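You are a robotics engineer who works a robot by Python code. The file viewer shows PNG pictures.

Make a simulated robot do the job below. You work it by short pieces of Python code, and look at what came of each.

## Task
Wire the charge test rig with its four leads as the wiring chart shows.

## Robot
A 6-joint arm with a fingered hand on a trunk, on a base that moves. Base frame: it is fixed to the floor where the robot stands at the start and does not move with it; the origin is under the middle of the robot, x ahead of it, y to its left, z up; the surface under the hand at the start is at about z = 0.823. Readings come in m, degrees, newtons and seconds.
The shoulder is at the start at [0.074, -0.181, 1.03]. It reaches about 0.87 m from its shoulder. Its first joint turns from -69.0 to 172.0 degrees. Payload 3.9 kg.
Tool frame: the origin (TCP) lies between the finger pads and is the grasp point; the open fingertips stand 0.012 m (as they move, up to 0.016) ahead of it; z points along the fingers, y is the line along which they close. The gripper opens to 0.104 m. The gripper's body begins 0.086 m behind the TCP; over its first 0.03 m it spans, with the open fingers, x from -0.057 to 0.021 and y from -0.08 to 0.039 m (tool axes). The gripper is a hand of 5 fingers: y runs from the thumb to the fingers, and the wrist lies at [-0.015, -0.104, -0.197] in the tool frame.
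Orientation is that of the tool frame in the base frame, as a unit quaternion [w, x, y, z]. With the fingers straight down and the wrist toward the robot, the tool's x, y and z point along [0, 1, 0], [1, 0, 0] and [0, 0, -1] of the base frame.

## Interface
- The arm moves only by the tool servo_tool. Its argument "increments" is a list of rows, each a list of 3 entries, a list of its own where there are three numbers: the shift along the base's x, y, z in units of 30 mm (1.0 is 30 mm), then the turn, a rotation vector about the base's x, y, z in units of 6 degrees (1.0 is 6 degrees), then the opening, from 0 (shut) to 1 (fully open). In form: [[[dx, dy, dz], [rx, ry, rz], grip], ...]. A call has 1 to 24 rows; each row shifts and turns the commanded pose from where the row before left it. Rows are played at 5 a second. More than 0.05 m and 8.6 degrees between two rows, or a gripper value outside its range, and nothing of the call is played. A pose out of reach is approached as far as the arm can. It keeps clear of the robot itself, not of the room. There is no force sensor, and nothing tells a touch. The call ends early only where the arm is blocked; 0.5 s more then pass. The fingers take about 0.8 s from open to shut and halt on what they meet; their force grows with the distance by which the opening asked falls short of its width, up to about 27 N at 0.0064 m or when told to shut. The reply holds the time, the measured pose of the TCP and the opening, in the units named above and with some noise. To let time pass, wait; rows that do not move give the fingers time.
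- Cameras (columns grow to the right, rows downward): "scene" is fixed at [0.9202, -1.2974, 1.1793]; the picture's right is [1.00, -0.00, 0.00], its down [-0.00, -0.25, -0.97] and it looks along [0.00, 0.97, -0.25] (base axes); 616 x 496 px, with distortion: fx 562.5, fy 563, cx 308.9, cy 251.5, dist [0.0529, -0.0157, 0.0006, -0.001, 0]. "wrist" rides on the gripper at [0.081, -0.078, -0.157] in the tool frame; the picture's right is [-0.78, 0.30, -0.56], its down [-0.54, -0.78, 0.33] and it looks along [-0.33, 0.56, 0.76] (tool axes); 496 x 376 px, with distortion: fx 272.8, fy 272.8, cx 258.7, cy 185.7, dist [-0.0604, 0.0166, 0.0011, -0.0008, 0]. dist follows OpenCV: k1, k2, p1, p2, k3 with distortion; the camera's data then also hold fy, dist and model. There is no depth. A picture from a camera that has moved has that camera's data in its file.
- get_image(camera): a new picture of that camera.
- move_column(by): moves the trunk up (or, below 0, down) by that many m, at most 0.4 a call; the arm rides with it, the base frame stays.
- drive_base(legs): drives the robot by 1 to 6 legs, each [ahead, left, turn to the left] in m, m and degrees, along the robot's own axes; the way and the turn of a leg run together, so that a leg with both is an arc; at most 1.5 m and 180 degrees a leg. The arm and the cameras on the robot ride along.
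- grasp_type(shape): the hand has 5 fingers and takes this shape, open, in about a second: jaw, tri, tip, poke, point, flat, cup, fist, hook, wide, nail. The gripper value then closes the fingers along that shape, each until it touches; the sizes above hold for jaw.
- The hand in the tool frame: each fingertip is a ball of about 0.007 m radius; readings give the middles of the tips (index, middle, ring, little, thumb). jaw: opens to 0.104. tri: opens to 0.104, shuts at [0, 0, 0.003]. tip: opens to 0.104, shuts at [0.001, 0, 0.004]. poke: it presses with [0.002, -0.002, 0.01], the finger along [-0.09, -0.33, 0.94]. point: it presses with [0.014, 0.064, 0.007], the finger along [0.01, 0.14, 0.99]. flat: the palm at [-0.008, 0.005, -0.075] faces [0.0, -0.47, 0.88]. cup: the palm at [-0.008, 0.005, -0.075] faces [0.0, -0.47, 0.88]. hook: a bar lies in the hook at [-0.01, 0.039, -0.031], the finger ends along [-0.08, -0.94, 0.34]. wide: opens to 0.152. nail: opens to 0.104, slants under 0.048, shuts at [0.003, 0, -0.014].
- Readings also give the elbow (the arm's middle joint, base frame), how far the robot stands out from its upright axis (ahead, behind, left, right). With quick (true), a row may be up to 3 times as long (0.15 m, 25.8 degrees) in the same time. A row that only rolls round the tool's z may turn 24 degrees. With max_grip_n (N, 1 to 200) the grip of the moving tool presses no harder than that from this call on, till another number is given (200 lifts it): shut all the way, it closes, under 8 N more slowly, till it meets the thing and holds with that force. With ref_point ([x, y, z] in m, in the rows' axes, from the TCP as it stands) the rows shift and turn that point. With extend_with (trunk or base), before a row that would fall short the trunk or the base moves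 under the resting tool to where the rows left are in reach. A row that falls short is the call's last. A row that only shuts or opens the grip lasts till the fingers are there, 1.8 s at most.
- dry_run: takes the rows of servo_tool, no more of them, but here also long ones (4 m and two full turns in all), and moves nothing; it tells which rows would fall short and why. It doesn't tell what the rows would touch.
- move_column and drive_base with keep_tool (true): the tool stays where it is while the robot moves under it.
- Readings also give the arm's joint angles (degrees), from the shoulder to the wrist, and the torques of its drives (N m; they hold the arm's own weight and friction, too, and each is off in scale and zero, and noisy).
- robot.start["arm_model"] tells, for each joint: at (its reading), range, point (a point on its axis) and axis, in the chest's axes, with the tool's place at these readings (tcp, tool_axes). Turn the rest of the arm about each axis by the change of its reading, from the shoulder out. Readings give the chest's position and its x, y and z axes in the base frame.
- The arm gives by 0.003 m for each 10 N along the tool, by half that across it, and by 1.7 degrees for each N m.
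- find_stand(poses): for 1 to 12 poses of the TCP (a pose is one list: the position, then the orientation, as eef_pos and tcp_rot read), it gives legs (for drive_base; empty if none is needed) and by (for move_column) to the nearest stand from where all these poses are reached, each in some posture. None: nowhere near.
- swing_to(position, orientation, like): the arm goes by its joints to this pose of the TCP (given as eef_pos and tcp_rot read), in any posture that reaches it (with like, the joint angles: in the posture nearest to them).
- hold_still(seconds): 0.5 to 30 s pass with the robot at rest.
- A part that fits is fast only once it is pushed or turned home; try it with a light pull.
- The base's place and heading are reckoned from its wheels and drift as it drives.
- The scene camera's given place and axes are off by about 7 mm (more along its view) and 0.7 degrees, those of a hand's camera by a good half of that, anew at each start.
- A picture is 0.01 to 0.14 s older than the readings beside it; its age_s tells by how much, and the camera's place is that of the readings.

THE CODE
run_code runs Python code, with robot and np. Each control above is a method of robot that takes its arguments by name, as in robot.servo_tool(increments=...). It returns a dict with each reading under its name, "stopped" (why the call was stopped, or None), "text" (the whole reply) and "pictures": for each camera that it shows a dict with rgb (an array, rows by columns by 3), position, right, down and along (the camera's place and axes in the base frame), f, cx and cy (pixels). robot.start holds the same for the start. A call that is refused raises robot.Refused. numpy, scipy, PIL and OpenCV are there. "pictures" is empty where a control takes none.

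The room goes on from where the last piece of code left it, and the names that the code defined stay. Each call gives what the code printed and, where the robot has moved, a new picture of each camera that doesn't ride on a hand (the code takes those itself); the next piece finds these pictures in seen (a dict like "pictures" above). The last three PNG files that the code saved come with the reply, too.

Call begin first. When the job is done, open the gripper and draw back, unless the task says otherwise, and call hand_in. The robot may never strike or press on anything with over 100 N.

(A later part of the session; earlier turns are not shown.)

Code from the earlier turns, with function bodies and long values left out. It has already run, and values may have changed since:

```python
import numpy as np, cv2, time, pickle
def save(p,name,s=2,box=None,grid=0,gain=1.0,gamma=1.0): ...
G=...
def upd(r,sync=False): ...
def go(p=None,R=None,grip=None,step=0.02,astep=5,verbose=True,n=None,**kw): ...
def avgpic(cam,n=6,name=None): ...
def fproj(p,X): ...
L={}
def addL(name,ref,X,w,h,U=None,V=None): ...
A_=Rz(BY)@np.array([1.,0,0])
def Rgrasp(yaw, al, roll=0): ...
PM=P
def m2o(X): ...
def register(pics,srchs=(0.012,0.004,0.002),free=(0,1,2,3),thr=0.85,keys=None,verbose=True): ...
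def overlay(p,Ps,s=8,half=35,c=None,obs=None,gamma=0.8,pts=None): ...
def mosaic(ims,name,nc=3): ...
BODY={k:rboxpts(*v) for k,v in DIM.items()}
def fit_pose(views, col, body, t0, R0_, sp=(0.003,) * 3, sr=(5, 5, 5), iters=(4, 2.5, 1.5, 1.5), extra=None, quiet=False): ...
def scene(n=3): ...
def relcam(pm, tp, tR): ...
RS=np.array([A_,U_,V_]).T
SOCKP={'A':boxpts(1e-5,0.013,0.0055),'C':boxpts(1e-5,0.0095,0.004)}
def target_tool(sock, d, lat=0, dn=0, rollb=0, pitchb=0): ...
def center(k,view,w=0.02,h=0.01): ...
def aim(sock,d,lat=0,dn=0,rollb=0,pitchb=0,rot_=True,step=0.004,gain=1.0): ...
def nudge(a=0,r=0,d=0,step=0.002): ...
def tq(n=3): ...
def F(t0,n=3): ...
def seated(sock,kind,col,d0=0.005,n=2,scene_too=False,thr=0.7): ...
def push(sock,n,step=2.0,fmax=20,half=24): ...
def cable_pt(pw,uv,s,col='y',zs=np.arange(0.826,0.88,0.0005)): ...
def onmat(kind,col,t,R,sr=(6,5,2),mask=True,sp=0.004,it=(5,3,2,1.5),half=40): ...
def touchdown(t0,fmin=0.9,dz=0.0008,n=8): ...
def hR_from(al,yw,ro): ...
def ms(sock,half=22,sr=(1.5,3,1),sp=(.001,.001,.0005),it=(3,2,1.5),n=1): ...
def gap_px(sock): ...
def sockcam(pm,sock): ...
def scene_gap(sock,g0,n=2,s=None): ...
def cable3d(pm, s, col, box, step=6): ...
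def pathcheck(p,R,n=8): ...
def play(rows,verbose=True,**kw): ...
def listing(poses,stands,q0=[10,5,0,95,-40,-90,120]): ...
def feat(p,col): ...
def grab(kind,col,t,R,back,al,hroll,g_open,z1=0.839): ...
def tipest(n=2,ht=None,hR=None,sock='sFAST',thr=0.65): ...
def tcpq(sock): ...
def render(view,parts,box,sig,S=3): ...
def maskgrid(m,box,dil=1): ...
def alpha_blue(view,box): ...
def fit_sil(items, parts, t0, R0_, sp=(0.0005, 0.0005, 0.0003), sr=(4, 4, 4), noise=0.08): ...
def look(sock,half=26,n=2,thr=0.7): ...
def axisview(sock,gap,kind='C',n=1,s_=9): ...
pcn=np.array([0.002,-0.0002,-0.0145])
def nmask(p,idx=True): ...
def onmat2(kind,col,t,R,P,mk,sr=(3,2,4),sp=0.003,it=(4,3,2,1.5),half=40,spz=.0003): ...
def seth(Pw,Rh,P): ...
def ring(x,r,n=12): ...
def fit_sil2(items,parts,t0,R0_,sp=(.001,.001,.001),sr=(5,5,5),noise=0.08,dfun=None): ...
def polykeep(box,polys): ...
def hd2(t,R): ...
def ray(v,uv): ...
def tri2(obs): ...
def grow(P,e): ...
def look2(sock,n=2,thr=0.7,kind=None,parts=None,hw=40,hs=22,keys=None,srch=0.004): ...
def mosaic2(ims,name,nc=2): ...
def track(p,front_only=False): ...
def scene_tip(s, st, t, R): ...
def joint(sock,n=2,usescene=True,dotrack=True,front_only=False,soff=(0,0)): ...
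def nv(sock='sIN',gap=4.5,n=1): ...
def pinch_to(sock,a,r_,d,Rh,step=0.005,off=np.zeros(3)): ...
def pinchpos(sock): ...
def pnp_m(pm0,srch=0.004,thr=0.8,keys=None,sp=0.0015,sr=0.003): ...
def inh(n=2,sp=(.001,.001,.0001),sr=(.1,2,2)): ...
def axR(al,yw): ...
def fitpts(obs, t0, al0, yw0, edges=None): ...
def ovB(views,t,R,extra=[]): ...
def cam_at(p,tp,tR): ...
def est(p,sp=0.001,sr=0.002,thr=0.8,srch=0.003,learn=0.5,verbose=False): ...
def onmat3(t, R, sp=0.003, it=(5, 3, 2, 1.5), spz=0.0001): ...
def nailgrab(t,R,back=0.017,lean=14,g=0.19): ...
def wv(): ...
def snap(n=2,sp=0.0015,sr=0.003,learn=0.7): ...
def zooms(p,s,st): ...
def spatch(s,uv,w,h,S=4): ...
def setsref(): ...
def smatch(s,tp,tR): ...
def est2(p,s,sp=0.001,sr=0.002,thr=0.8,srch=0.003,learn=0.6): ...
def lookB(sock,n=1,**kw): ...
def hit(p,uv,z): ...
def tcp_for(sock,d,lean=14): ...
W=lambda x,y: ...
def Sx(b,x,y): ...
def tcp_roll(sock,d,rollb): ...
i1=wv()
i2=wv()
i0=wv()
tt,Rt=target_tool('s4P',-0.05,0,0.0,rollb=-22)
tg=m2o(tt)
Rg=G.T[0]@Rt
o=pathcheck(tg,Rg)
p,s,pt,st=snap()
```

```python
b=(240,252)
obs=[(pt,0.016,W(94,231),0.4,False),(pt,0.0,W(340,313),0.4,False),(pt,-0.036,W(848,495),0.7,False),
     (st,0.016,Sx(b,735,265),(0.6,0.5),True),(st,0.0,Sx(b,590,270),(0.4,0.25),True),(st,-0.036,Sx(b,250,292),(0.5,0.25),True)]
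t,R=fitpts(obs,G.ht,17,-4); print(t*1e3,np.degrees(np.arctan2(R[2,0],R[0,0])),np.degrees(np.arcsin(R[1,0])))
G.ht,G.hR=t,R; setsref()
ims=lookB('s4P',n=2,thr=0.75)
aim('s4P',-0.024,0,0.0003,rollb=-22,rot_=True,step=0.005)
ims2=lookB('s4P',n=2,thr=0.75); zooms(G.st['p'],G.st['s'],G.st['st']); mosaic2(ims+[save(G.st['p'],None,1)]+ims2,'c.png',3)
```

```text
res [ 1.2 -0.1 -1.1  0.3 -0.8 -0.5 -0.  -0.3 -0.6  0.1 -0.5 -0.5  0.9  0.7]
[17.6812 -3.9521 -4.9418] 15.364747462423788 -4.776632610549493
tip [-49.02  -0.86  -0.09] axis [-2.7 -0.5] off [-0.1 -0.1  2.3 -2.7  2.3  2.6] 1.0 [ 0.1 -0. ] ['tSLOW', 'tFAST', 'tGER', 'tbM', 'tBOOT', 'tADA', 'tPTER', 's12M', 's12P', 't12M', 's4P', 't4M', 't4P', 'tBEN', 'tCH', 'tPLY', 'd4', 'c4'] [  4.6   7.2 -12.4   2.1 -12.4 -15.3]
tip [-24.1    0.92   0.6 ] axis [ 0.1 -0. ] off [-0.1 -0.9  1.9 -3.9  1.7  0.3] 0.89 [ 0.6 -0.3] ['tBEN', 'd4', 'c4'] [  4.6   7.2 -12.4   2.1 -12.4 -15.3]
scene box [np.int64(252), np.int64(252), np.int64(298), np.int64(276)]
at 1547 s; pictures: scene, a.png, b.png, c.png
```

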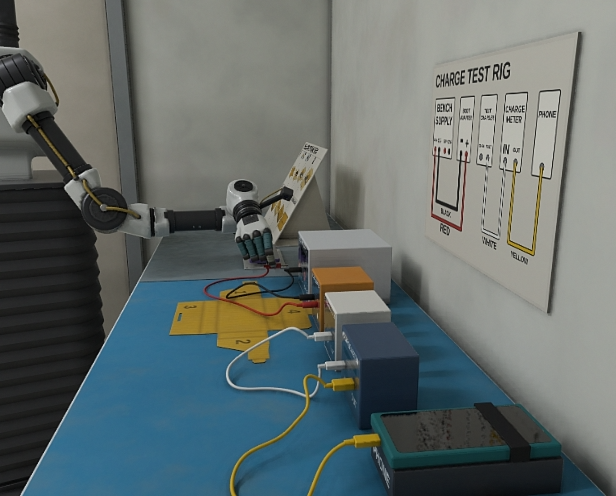

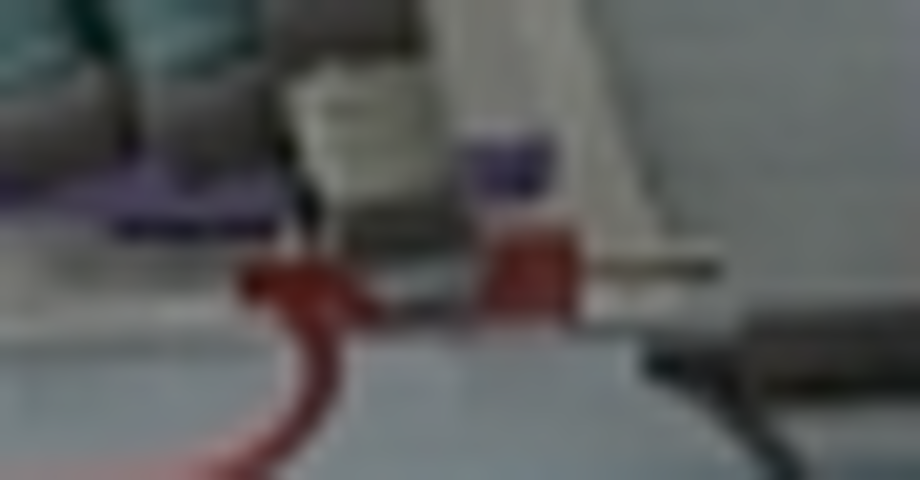

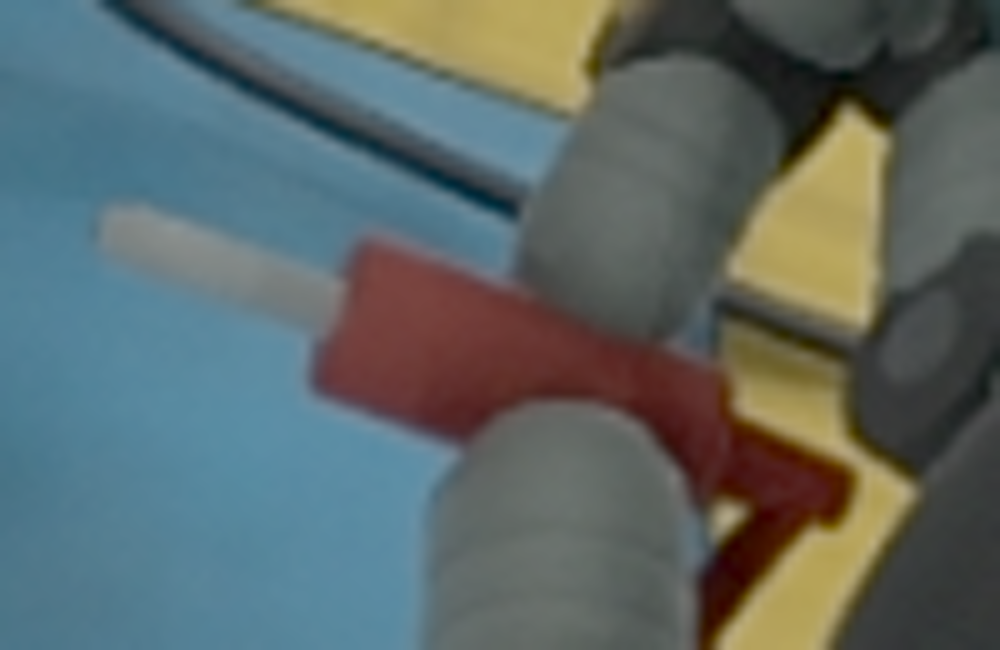

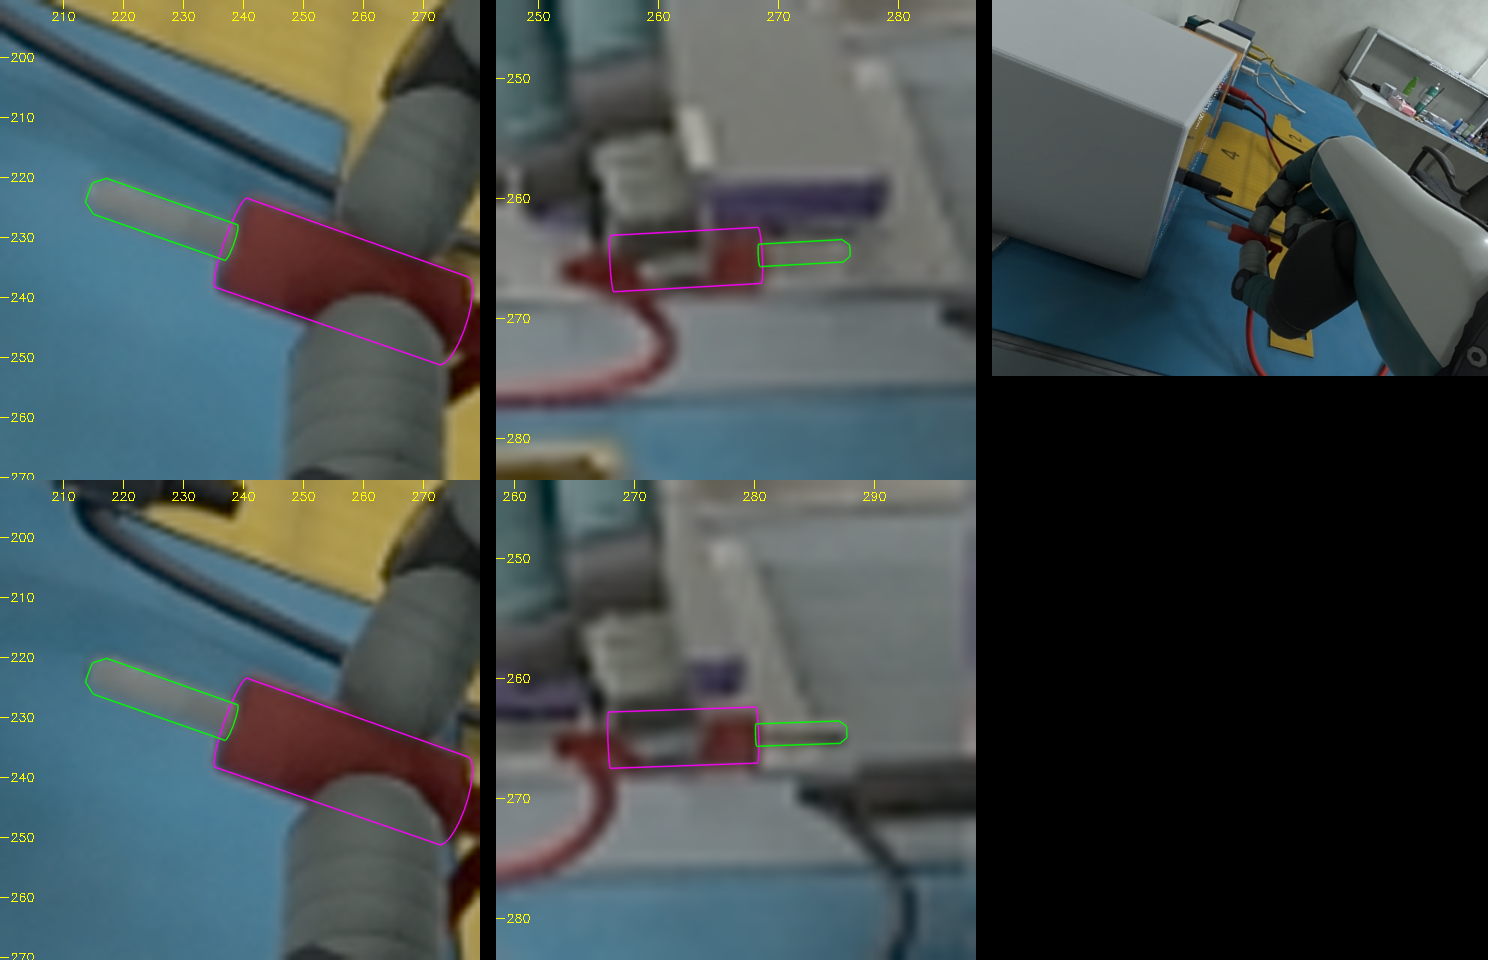

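```python
pm_=G.st['pm']; s_=G.st['s']; b=(252,252)
tb,Rb,o=fit_pose([(pm_,None)],'k',BODY['B'],L['s4M']['X'].copy(),RS.copy(),sp=(.003,.003,.00005),sr=(.1,.3,1.5),quiet=True)
print('black plug seen off by',np.round(RS.T@(tb-0.013*Rb[:,0]-L['s4M']['X']+0.013*A_)*1e3,2),np.round(np.degrees(RS.T@Rb[:,0])[1:],1))
print('scene model',fproj(s_,(L['s4M']['X']-A_*0.016)[None])[0],'seen',Sx(b,830,354))
print('tip model',fproj(s_,G.st['tip'][None])[0],'seen',Sx(b,725,268), 'sock',fproj(s_,L['s4P']['X'][None])[0])
ims=[overlay(pm_,[BODY['B']@RS.T+L['s4M']['X'],SOCKP['B']@RS.T+L['s4P']['X']],7,36,c=fproj(pm_,(L['s4M']['X']-A_*0.004)[None])[0]+[0,12],gamma=0.55),
     overlay(s_,[BODY['B']@RS.T+L['s4M']['X'],SOCKP['B']@RS.T+L['s4P']['X']],14,18,c=fproj(s_,(L['s4M']['X']-A_*0.014)[None])[0],gamma=0.6)]
mosaic2(ims,'c.png')
```

```text
black plug seen off by [ 0.5   0.74 -0.  ] [-0.  0.]
scene model [293.2394 268.5171] seen [293.  269.2]
tip model [287.6912 264.4975] seen [287.75 264.9 ] sock [298.8662 263.7258]
at 1547 s; pictures: c.png
```

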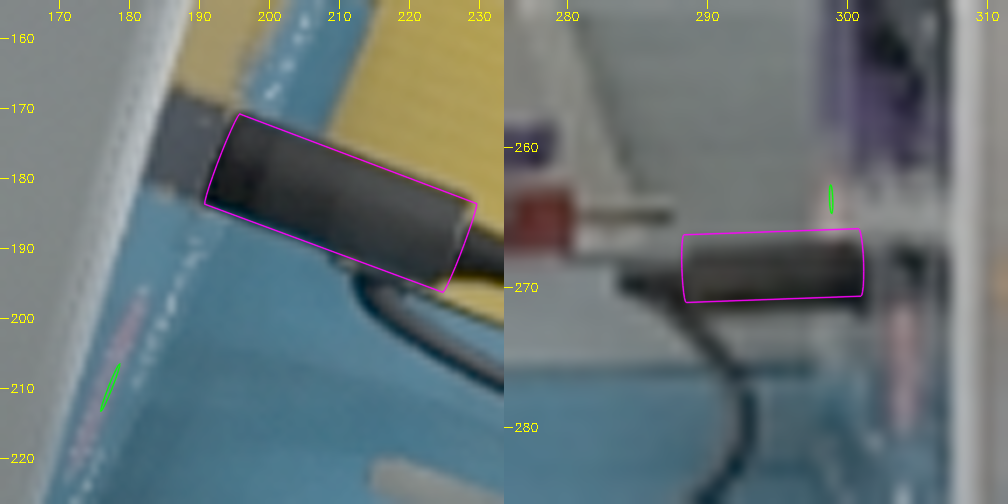

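```python
PM['r2']=G.st['pm']; G.pics['r2']=G.st['pm']; Lkp=L.pop('kp')
Xk=L['s4M']['X']-A_*0.024; dv=Xk-pm_['position']; Vk=np.cross(A_,dv); Vk/=np.linalg.norm(Vk)
addL('kq','r2',Xk,0.016,0.012,U=A_.copy(),V=Vk); setsref()
aim('s4P',-0.011,0.0009,0.0002,rot_=False,step=0.004); ims=lookB('s4P',n=2,thr=0.72); t1=tq(4)
aim('s4P',-0.0035,0.0009,0.0002,rot_=False,step=0.003,gain=1.0)
ims=lookB('s4P',n=2,thr=0.72); print(F(t1)); zooms(G.st['p'],G.st['s'],G.st['st']); mosaic2(ims+[save(G.st['p'],None,1)],'c.png',3)
```

```text
tip [-10.73   0.7    0.1 ] axis [ 0.2 -0. ] off [ 0.1 -0.7  2.  -4.3  1.5 -0.5] 0.85 [1. 0.] ['d4', 'c4', 'kq'] [  4.6   7.2 -12.4   2.1 -12.4 -15.3]
tip [-3.34  0.59 -0.67] axis [ 0. -0.] off [ 0.3 -0.4  2.9 -3.9  1.5  1.9] 0.86 [-3.6  0.1] ['d4', 'kq'] [  5.4   8.  -13.7   2.1 -12.4 -15.3]
[0.2 0.4 0.2]
scene box [np.int64(262), np.int64(251), np.int64(308), np.int64(275)]
at 1553 s; pictures: scene, a.png, b.png, c.png
```

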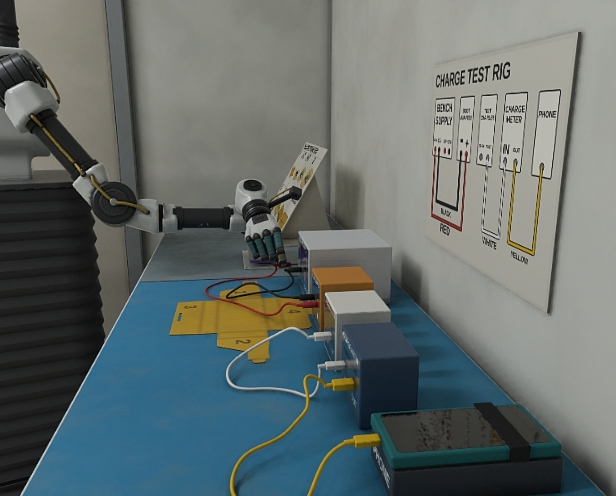

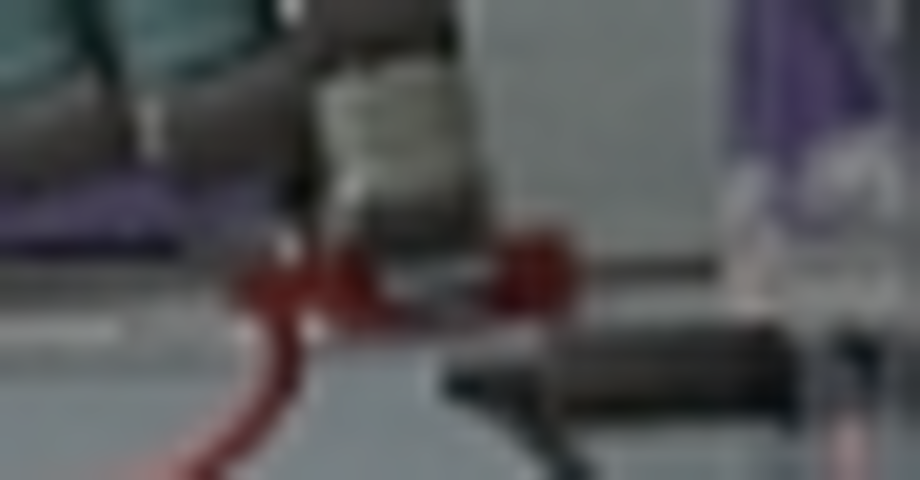

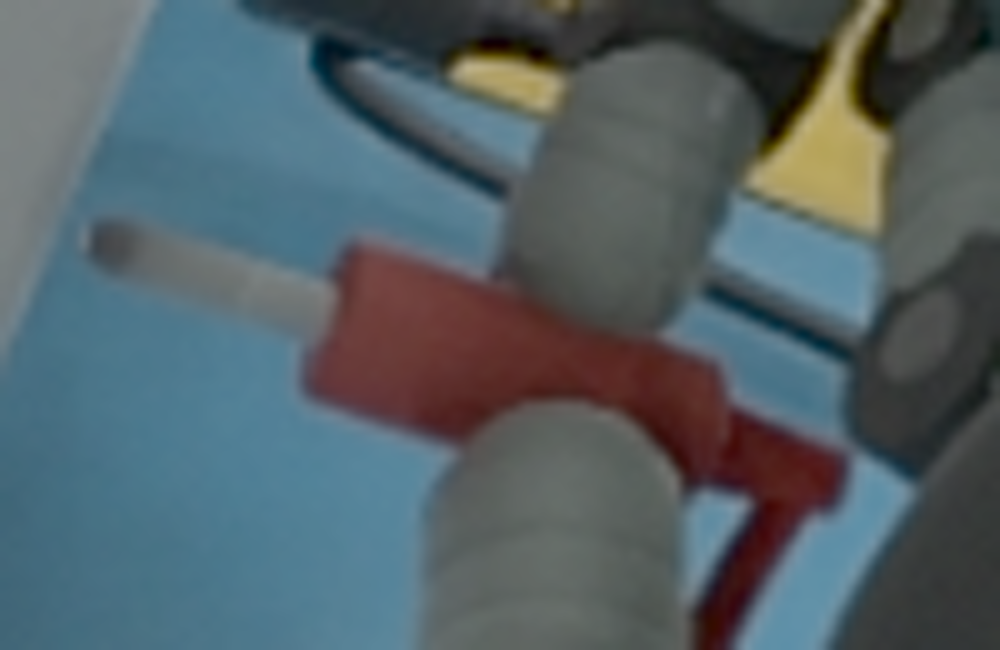

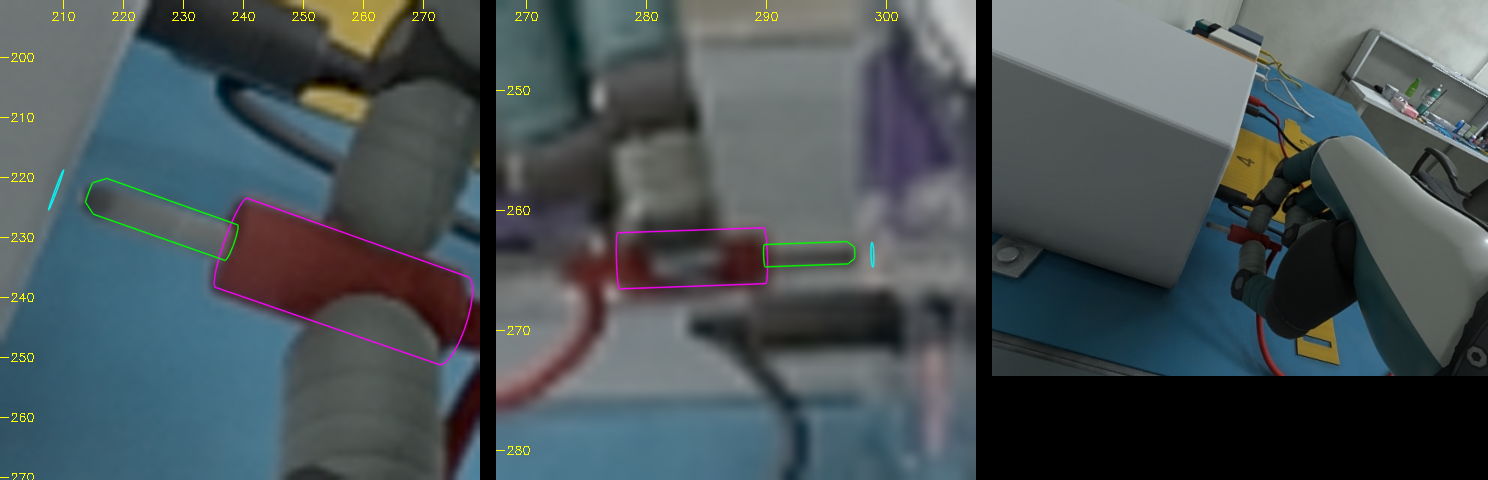

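```python
i0=wv(); r=robot.hold_still(seconds=2); upd(r); i1=wv(); r=robot.hold_still(seconds=2); upd(r); i2=wv(); mosaic([i0,i1,i2],'c.png')
ims=lookB('s4P',n=2,thr=0.72); zooms(G.st['p'],G.st['s'],G.st['st']); print(np.round(np.array(G.st['p']['tips'])*1e3,1))
```

```text
[  5.4   8.  -13.7   2.1 -12.4 -15.3] 0.0032
[  5.4   8.  -13.7   2.9 -11.7 -14.8] 0.0032
[  5.4   8.  -13.7   2.9 -11.7 -14.8] 0.0032
tip [-3.31  0.26 -0.81] axis [ 0. -0.] off [ 0.3 -0.1  3.  -3.6  1.6  2.3] 0.85 [-3.6  0.1] ['d4', 'kq'] [  5.4   8.  -13.7   2.9 -11.7 -14.8]
scene box [np.int64(262), np.int64(251), np.int64(308), np.int64(275)]
[[  5.4   8.  -13.7]
 [ -7.7  -2.5 -58.7]
 [-25.8  -4.2 -64.4]
 [-36.9  -5.8 -69.9]
 [  2.9 -11.7 -14.8]]
at 1557 s; pictures: scene, c.png, a.png, b.png
```

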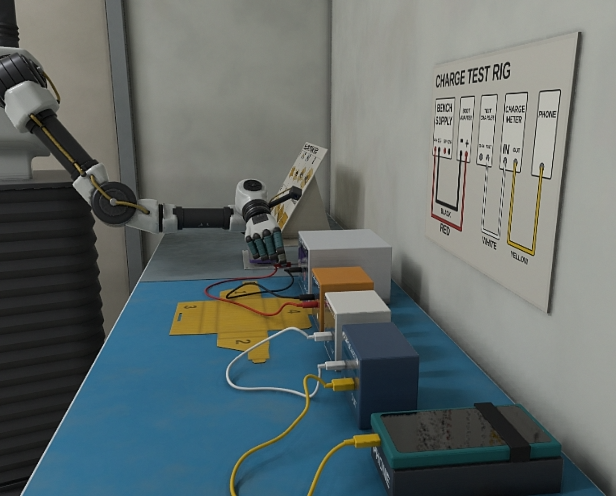

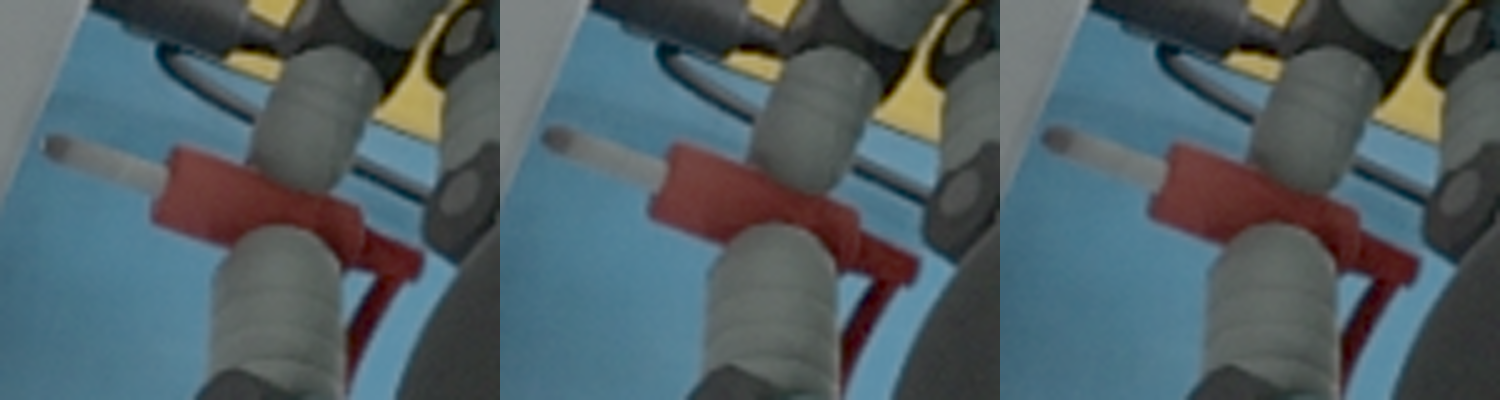

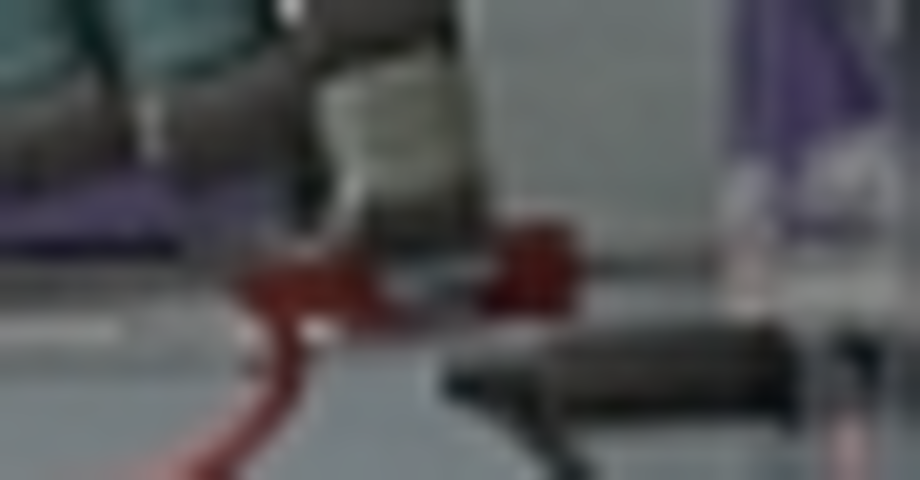

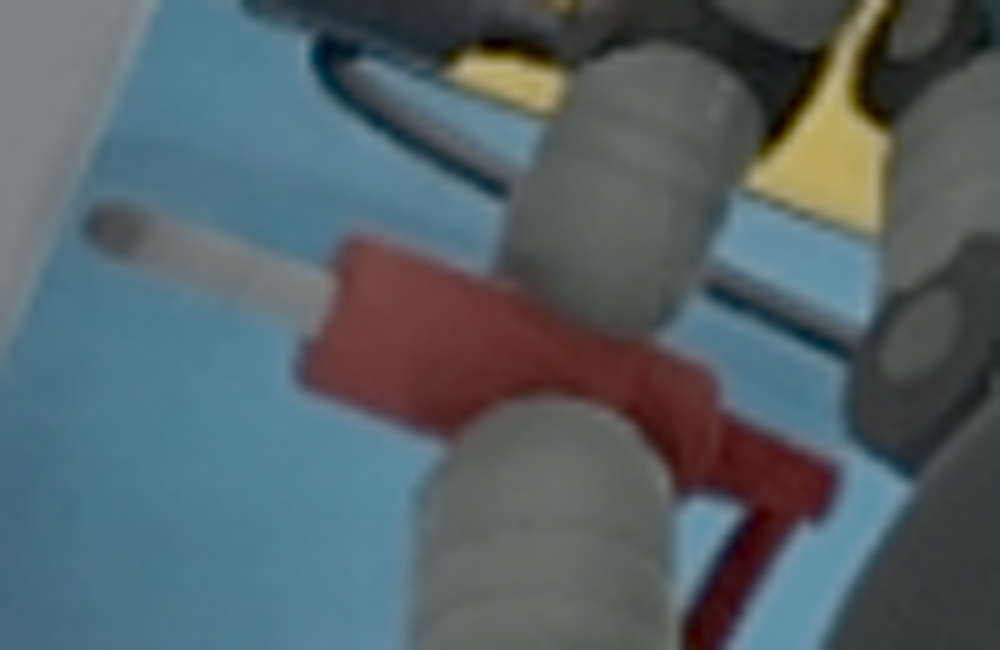

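```python
pt1,st1=G.st['pt'],G.st['st']; b=(262,251)
obs=[(pt1,0.016,W(82,222),0.4,False),(pt1,0.0,W(328,306),0.4,False),(pt1,-0.036,W(834,494),0.7,False),
     (st1,0.014,Sx(b,712,264),(0.8,0.25),True),(st1,0.0,Sx(b,582,270),(0.4,0.25),True),(st1,-0.036,Sx(b,240,290),(0.5,0.25),True)]
t,R=fitpts(obs,G.ht,15,-4); print(t*1e3,np.degrees(np.arctan2(R[2,0],R[0,0])),np.degrees(np.arcsin(R[1,0])))
G.ht,G.hR=t,R; setsref(); ims=lookB('s4P',n=1,thr=0.72)
nudge(0.5,0.5,1.1)
ims=lookB('s4P',n=2,thr=0.72); print(F(t1)); zooms(G.st['p'],G.st['s'],G.st['st']); mosaic2(ims,'c.png')
```

```text
res [ 1.4 -0.1 -1.1  0.5 -1.  -0.5 -0.2 -0.  -0.4  0.1  0.1 -0.6  0.4  0.8]
[18.4903 -3.8412 -4.6316] 14.58660121123173 -4.468861306516222
tip [-2.5   0.49 -1.01] axis [-0.  -0.9] off [ 0.2 -0.1  3.  -3.6  1.4  2.5] 1.0 [-0.1  0. ] ['d4', 'kq'] [  5.4   8.  -13.7   2.9 -11.7 -14.8]
tip [-2.35  0.94  0.43] axis [-0.1 -0.9] off [-0.1 -0.2  2.7 -3.3  1.   3.9] 0.95 [-0.7 -0.1] ['d4', 'kq'] [  5.4   8.  -13.7   2.9 -11.7 -14.8]
[0.1 0.2 0.2]
scene box [np.int64(262), np.int64(252), np.int64(308), np.int64(276)]
at 1559 s; pictures: scene, a.png, b.png, c.png
```

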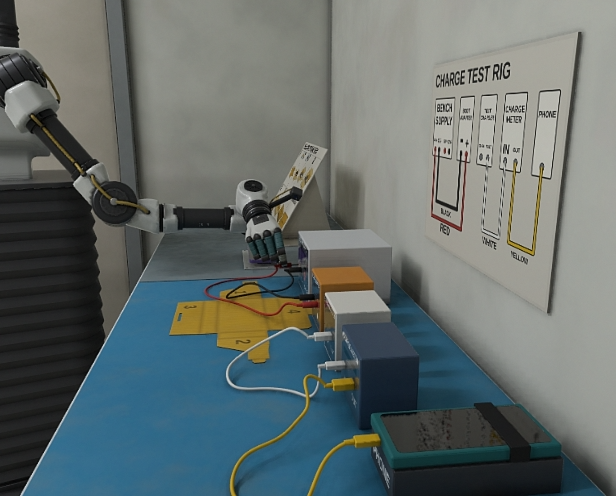

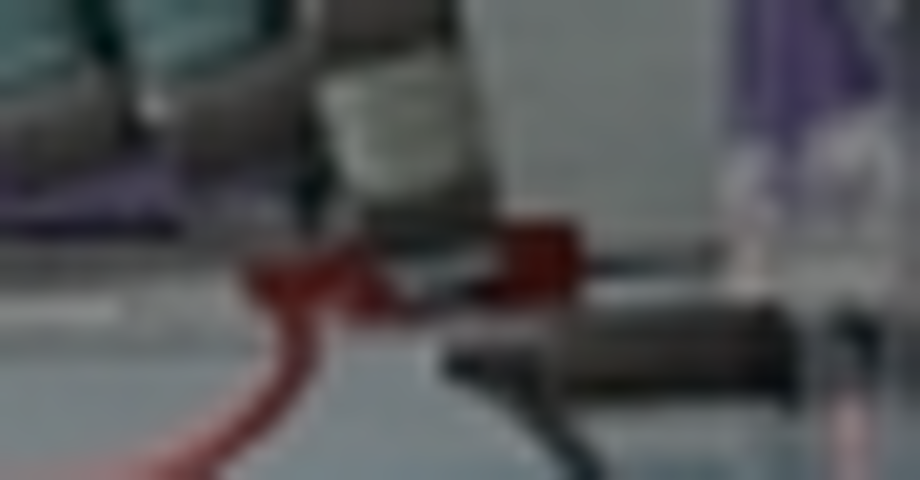

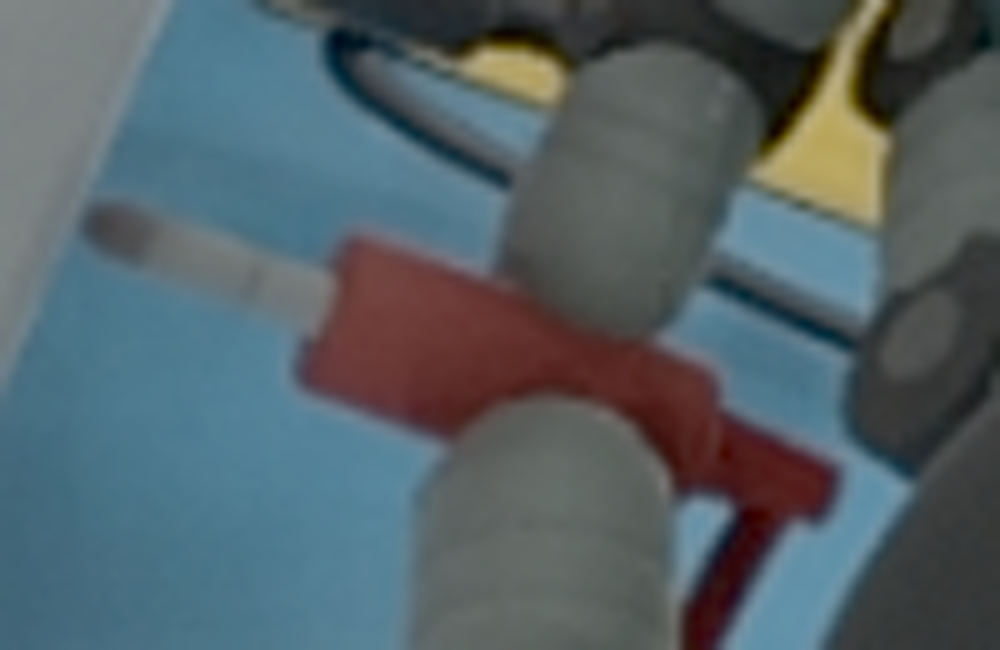

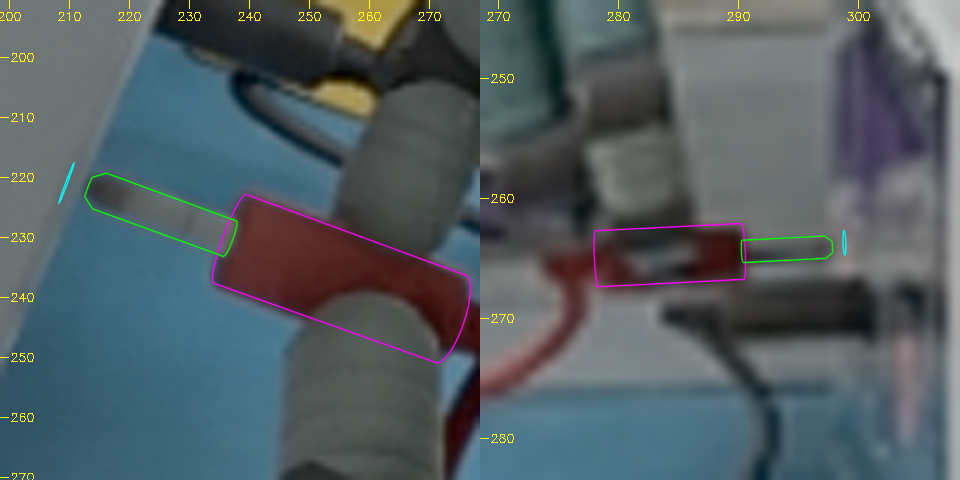

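```python
for i in range(6):
    e=G.st['e']*1e3
    nudge(1.2,-0.4*np.clip(e[1]-0.8,-1,1),-0.4*np.clip(e[2]-0.25,-1,1)); f=F(t1); print(f)
    ims=lookB('s4P',n=1,thr=0.7)
    if f[0]<-2.0 or G.st['e'][0]>0.003: break
zooms(G.st['p'],G.st['s'],G.st['st']); mosaic2(ims,'c.png')
```

```text
[0.1 0.3 0.2]
tip [-1.21  1.37  0.34] axis [ 0.  -0.9] off [-0.1 -0.6  2.7 -3.8  1.2  2.3] 0.89 [ 4.4 -0.1] ['d4', 'kq'] [  3.7   7.2 -13.5   4.1 -12.5 -15.5]
[-0.3 -0.1  0. ]
tip [0.18 1.32 0.62] axis [-0.1 -0.9] off [ 0.1 -0.8  2.3 -3.8  0.4  4.1] 0.92 [ 4.4 -0.1] ['d4', 'kq'] [  3.7   7.2 -13.5   4.1 -12.5 -15.5]
[0.1 0.1 0.1]
tip [0.78 0.93 0.75] axis [-0.4 -1. ] off [-0.4 -0.9  2.  -3.8 -0.8  9.3] 0.92 [ 3.2 -0.2] ['d4', 'kq'] [  3.6   7.3 -13.8   3.  -11.4 -15.2]
[-0.1 -0.1  0.2]
tip [1.15 0.8  0.81] axis [-0.3 -1. ] off [-1.3 -0.8  1.8 -3.7 -0.5  6.9] 0.93 [ 1.7 -0.1] ['kq'] [  3.6   7.3 -13.8   3.  -11.4 -15.2]
[ 0.  -0.5  0.6]
tip [1.38 1.6  0.06] axis [-0.2 -1. ] off [-2.2 -1.8  2.3 -3.7 -0.6  6.8] 0.94 [ 1.1 -0.1] ['kq'] [  4.2   6.  -13.7   2.  -13.  -15.5]
[-1.3  0.1  0.4]
tip [1.93 1.07 0.  ] axis [-0.2 -1. ] off [-2.8 -1.6  2.4 -3.8 -0.6  6.8] 0.91 [ 0.3 -0. ] ['kq'] [  4.3   6.5 -15.    3.2 -12.  -14.3]
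scene box [np.int64(264), np.int64(252), np.int64(310), np.int64(276)]
at 1571 s; pictures: scene, a.png, b.png, c.png
```

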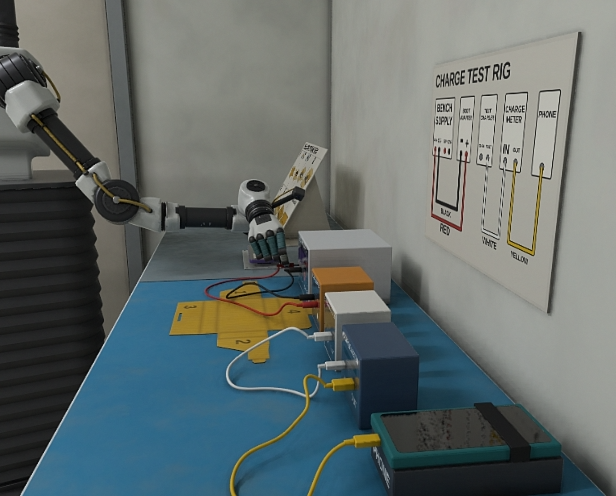

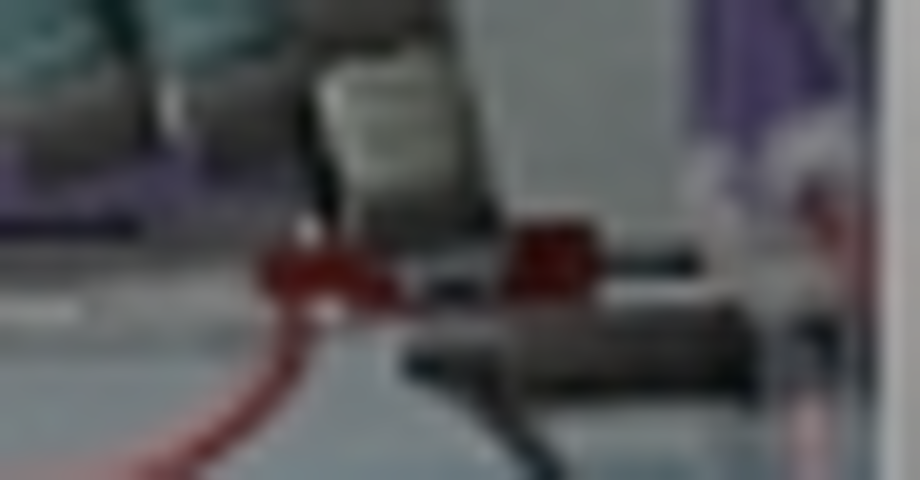

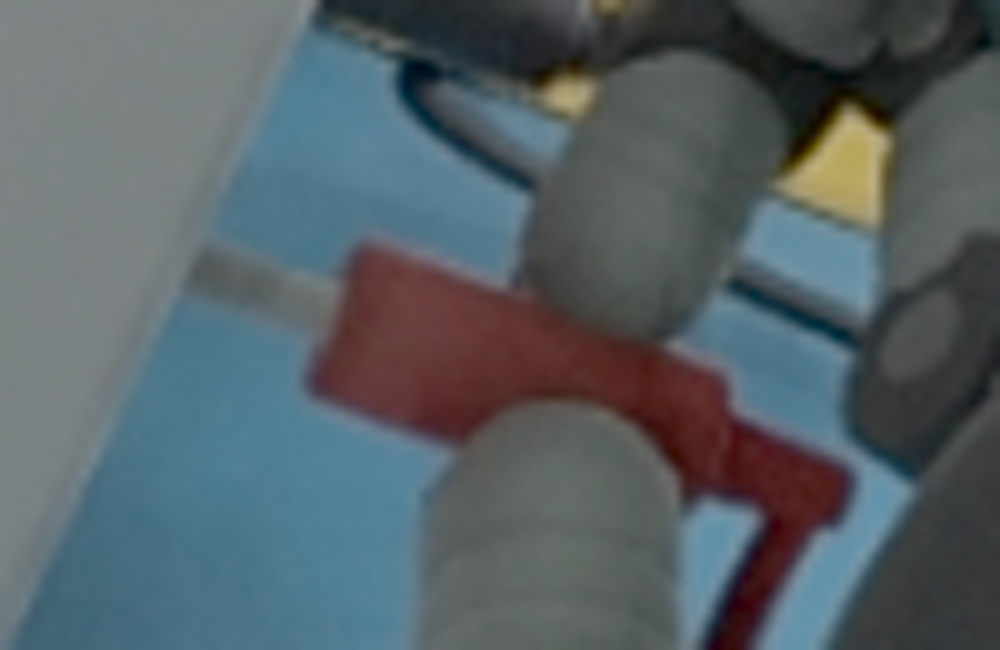

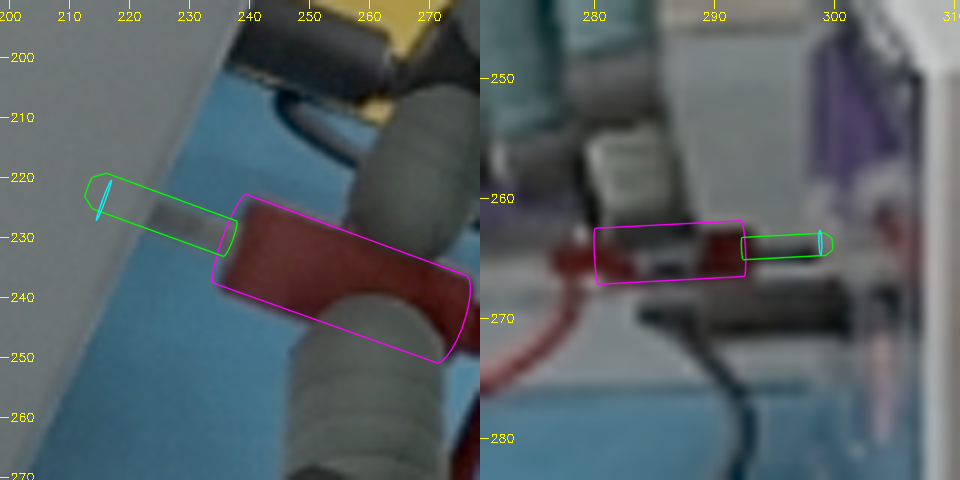

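```python
G.ht=G.ht-G.hR[:,0]*0.0008
G.off[:3]=G.x[:3]+A_*0.0035; G.st['tp']=G.st['tp']+A_*0.0035; G.st['st']=relcam(G.st['s'],G.st['tp'],G.st['tR']); setsref(); Lkq=L.pop('kq')
nudge(1.5,0,0); f=F(t1); print(f); go(grip=0,max_grip_n=24,n=2,verbose=False)
for i in range(6):
    nudge(1.5,0.3*np.clip(f[1],-1,1)*(abs(f[1])>0.8),0.25*np.clip(f[2],-1,1)*(abs(f[2])>0.8)); f=F(t1); print(f)
    if f[0]<-4: G.off[:3]-=A_*0.0005
    ims=lookB('s4P',n=1,thr=0.7,learn=0.7)
    if f[0]<-9: break
zooms(G.st['p'],G.st['s'],G.st['st']); mosaic2(ims,'c.png')
```

```text
[-1.8 -0.9  0.4]
[-3.2 -0.6  0.5]
tip [7.16 0.84 0.36] axis [-0.2 -1. ] off [ 0.2 -1.3  2.1 -3.7 -0.7  6.8] 0.98 [ 0.3 -0.1] [] [  3.9   7.3 -12.6   2.2 -11.7 -15.7]
[-2.3 -1.2  0.6]
tip [8.79 0.92 0.62] axis [-0.2 -1. ] off [ 0.3 -1.3  1.8 -3.7 -0.6  6.8] 0.97 [-0.  -0.1] [] [  3.9   7.3 -12.6   2.2 -11.7 -15.7]
[-2.4 -0.2  1.3]
tip [10.42  0.5   0.11] axis [-0.2 -1. ] off [ 0.4 -1.2  2.3 -3.7 -0.6  6.8] 0.97 [-0.1  0.1] [] [  3.9   7.3 -12.6   2.2 -11.7 -15.7]
[-4.9 -0.4  0.8]
tip [10.98  0.47  0.41] axis [-0.2 -1. ] off [-0.5 -1.3  2.3 -3.7 -0.7  6.8] 0.98 [0.2 0. ] [] [  3.9   7.3 -12.6   2.2 -11.7 -15.7]
[-6.1 -0.6  0.5]
tip [11.85  0.53  0.67] axis [-0.2 -1. ] off [-1.1 -1.4  2.  -3.7 -0.7  6.7] 0.97 [ 0.1 -0.1] [] [  3.9   7.3 -12.6   2.2 -11.7 -15.7]
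[-7.2 -1.1  1.3]
tip [12.59  0.41  0.29] axis [-0.2 -1. ] off [-1.9 -1.4  2.4 -3.7 -0.7  6.7] 0.98 [0.2 0.1] [] [  3.9   7.3 -12.6   2.2 -11.7 -15.7]
scene box [np.int64(269), np.int64(252), np.int64(315), np.int64(276)]
at 1586 s; pictures: scene, a.png, b.png, c.png
```

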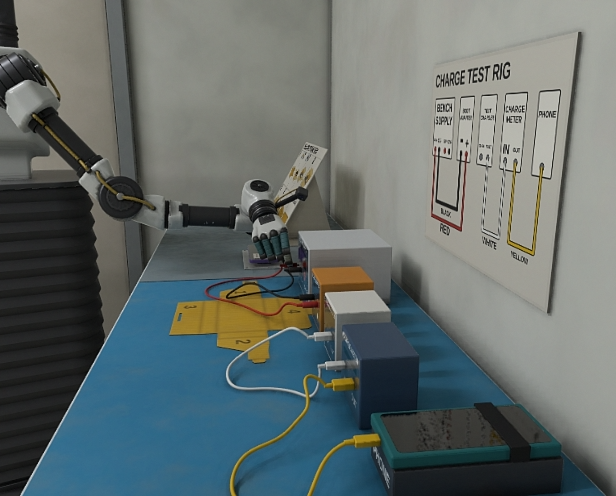

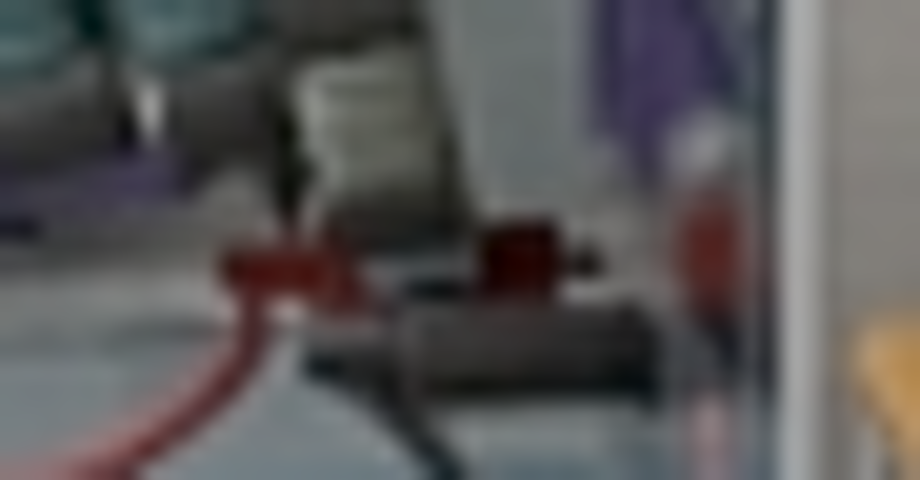

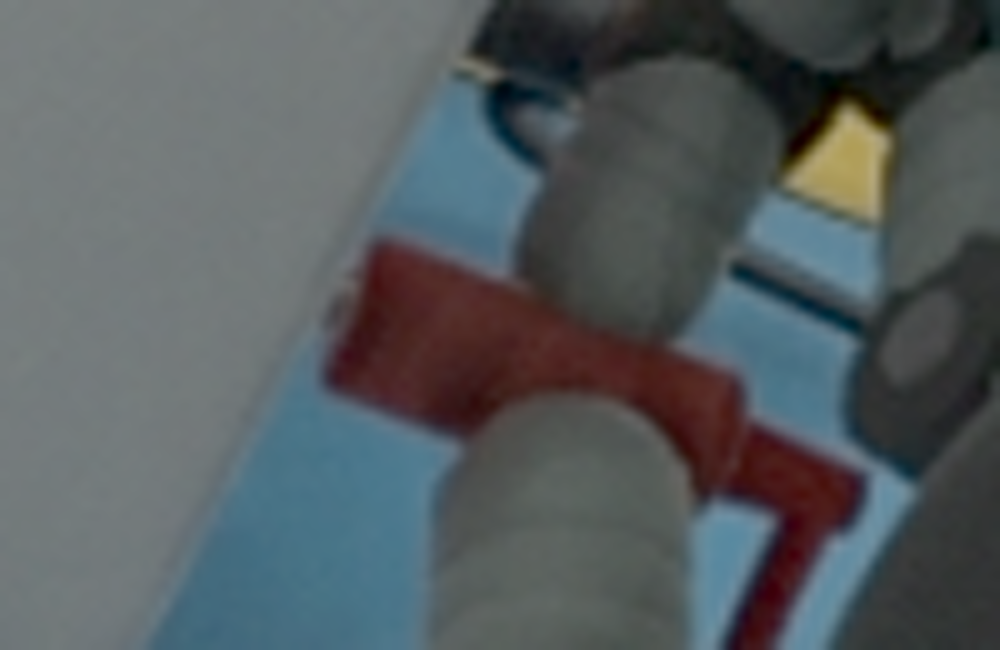

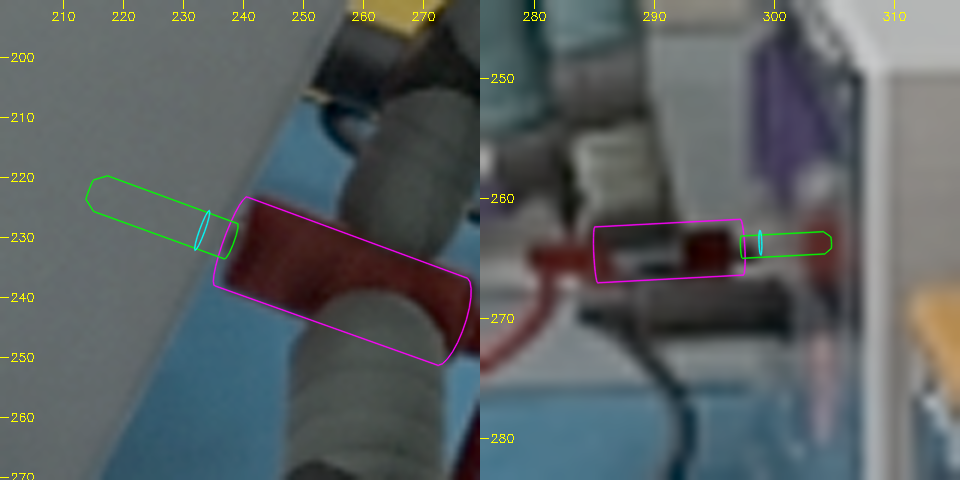

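```python
for i in range(9):
    nudge(1.4,0.3*np.clip(f[1],-1,1)*(abs(f[1])>0.8),0.25*np.clip(f[2],-1,1)*(abs(f[2])>0.8)); f=F(t1); print(f)
    G.off[:3]-=A_*0.0006
    ims=lookB('s4P',n=1,thr=0.7,learn=0.8)
    if f[0]<-14.8: break
zooms(G.st['p'],G.st['s'],G.st['st']); mosaic2(ims,'c.png')
```

```text
[-8.7 -1.4  1.6]
tip [13.18  0.09  0.54] axis [-0.2 -1. ] off [-2.7 -1.5  2.4 -3.7 -0.8  6.7] 0.99 [0.2 0. ] [] [  3.9   7.3 -12.6   2.2 -11.7 -15.7]
[-10.   -0.1   1. ]
tip [11.89 -0.31  1.09] axis [-0.3 -0.9] off [-5.4 -1.8  2.2 -4.5  1.   7.7] 0.98 [-2.3  0.4] ['k2'] [  3.9   7.3 -12.6   2.2 -11.7 -15.7]
[-10.8  -0.3  -0.1]
tip [14.06 -0.17  1.39] axis [-0.3 -0.9] off [-4.6 -1.8  2.1 -4.3  0.8  7.6] 0.96 [-0.5 -0. ] [] [  3.9   7.3 -12.6   2.2 -11.7 -15.7]
[-8.9  0.3  0.4]
tip [15.95  0.17  1.14] axis [-0.3 -0.9] off [-4.1 -2.1  2.4 -4.6  1.4  7.9] 0.97 [-2.1  0.2] ['k2'] [  4.2   7.7 -14.2   2.2 -11.7 -15.7]
[-9.7  0.5  0.1]
tip [17.    0.2   1.16] axis [-0.3 -0.8] off [-4.4 -2.2  2.4 -4.8  2.2  8.4] 0.96 [-2.1  0.2] ['k2'] [  4.2   7.7 -14.2   2.2 -11.7 -15.7]
[-11.7   1.3  -0.4]
tip [17.48  0.31  1.23] axis [-0.4 -0.8] off [-5.3 -2.4  2.4 -5.2  3.1  8.9] 0.96 [-1.8  0.2] ['k2'] [  4.2   7.7 -14.2   2.2 -11.7 -15.7]
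[-12.6  -0.4  -0.5]
tip [17.72  0.44  1.37] axis [-0.4 -0.7] off [-6.5 -2.4  2.2 -5.5  4.   9.6] 0.96 [-1.7  0.3] ['k2'] [  4.2   7.7 -14.2   2.2 -11.7 -15.7]
[-15.   -1.3  -0.6]
tip [18.04  0.61  1.25] axis [-0.4 -0.7] off [-7.5 -2.8  2.4 -5.9  4.9 10. ] 0.96 [-1.6  0.3] ['k2'] [  4.2   7.7 -14.2   2.2 -11.7 -15.7]
scene box [np.int64(272), np.int64(252), np.int64(318), np.int64(276)]
at 1601 s; pictures: scene, a.png, b.png, c.png
```

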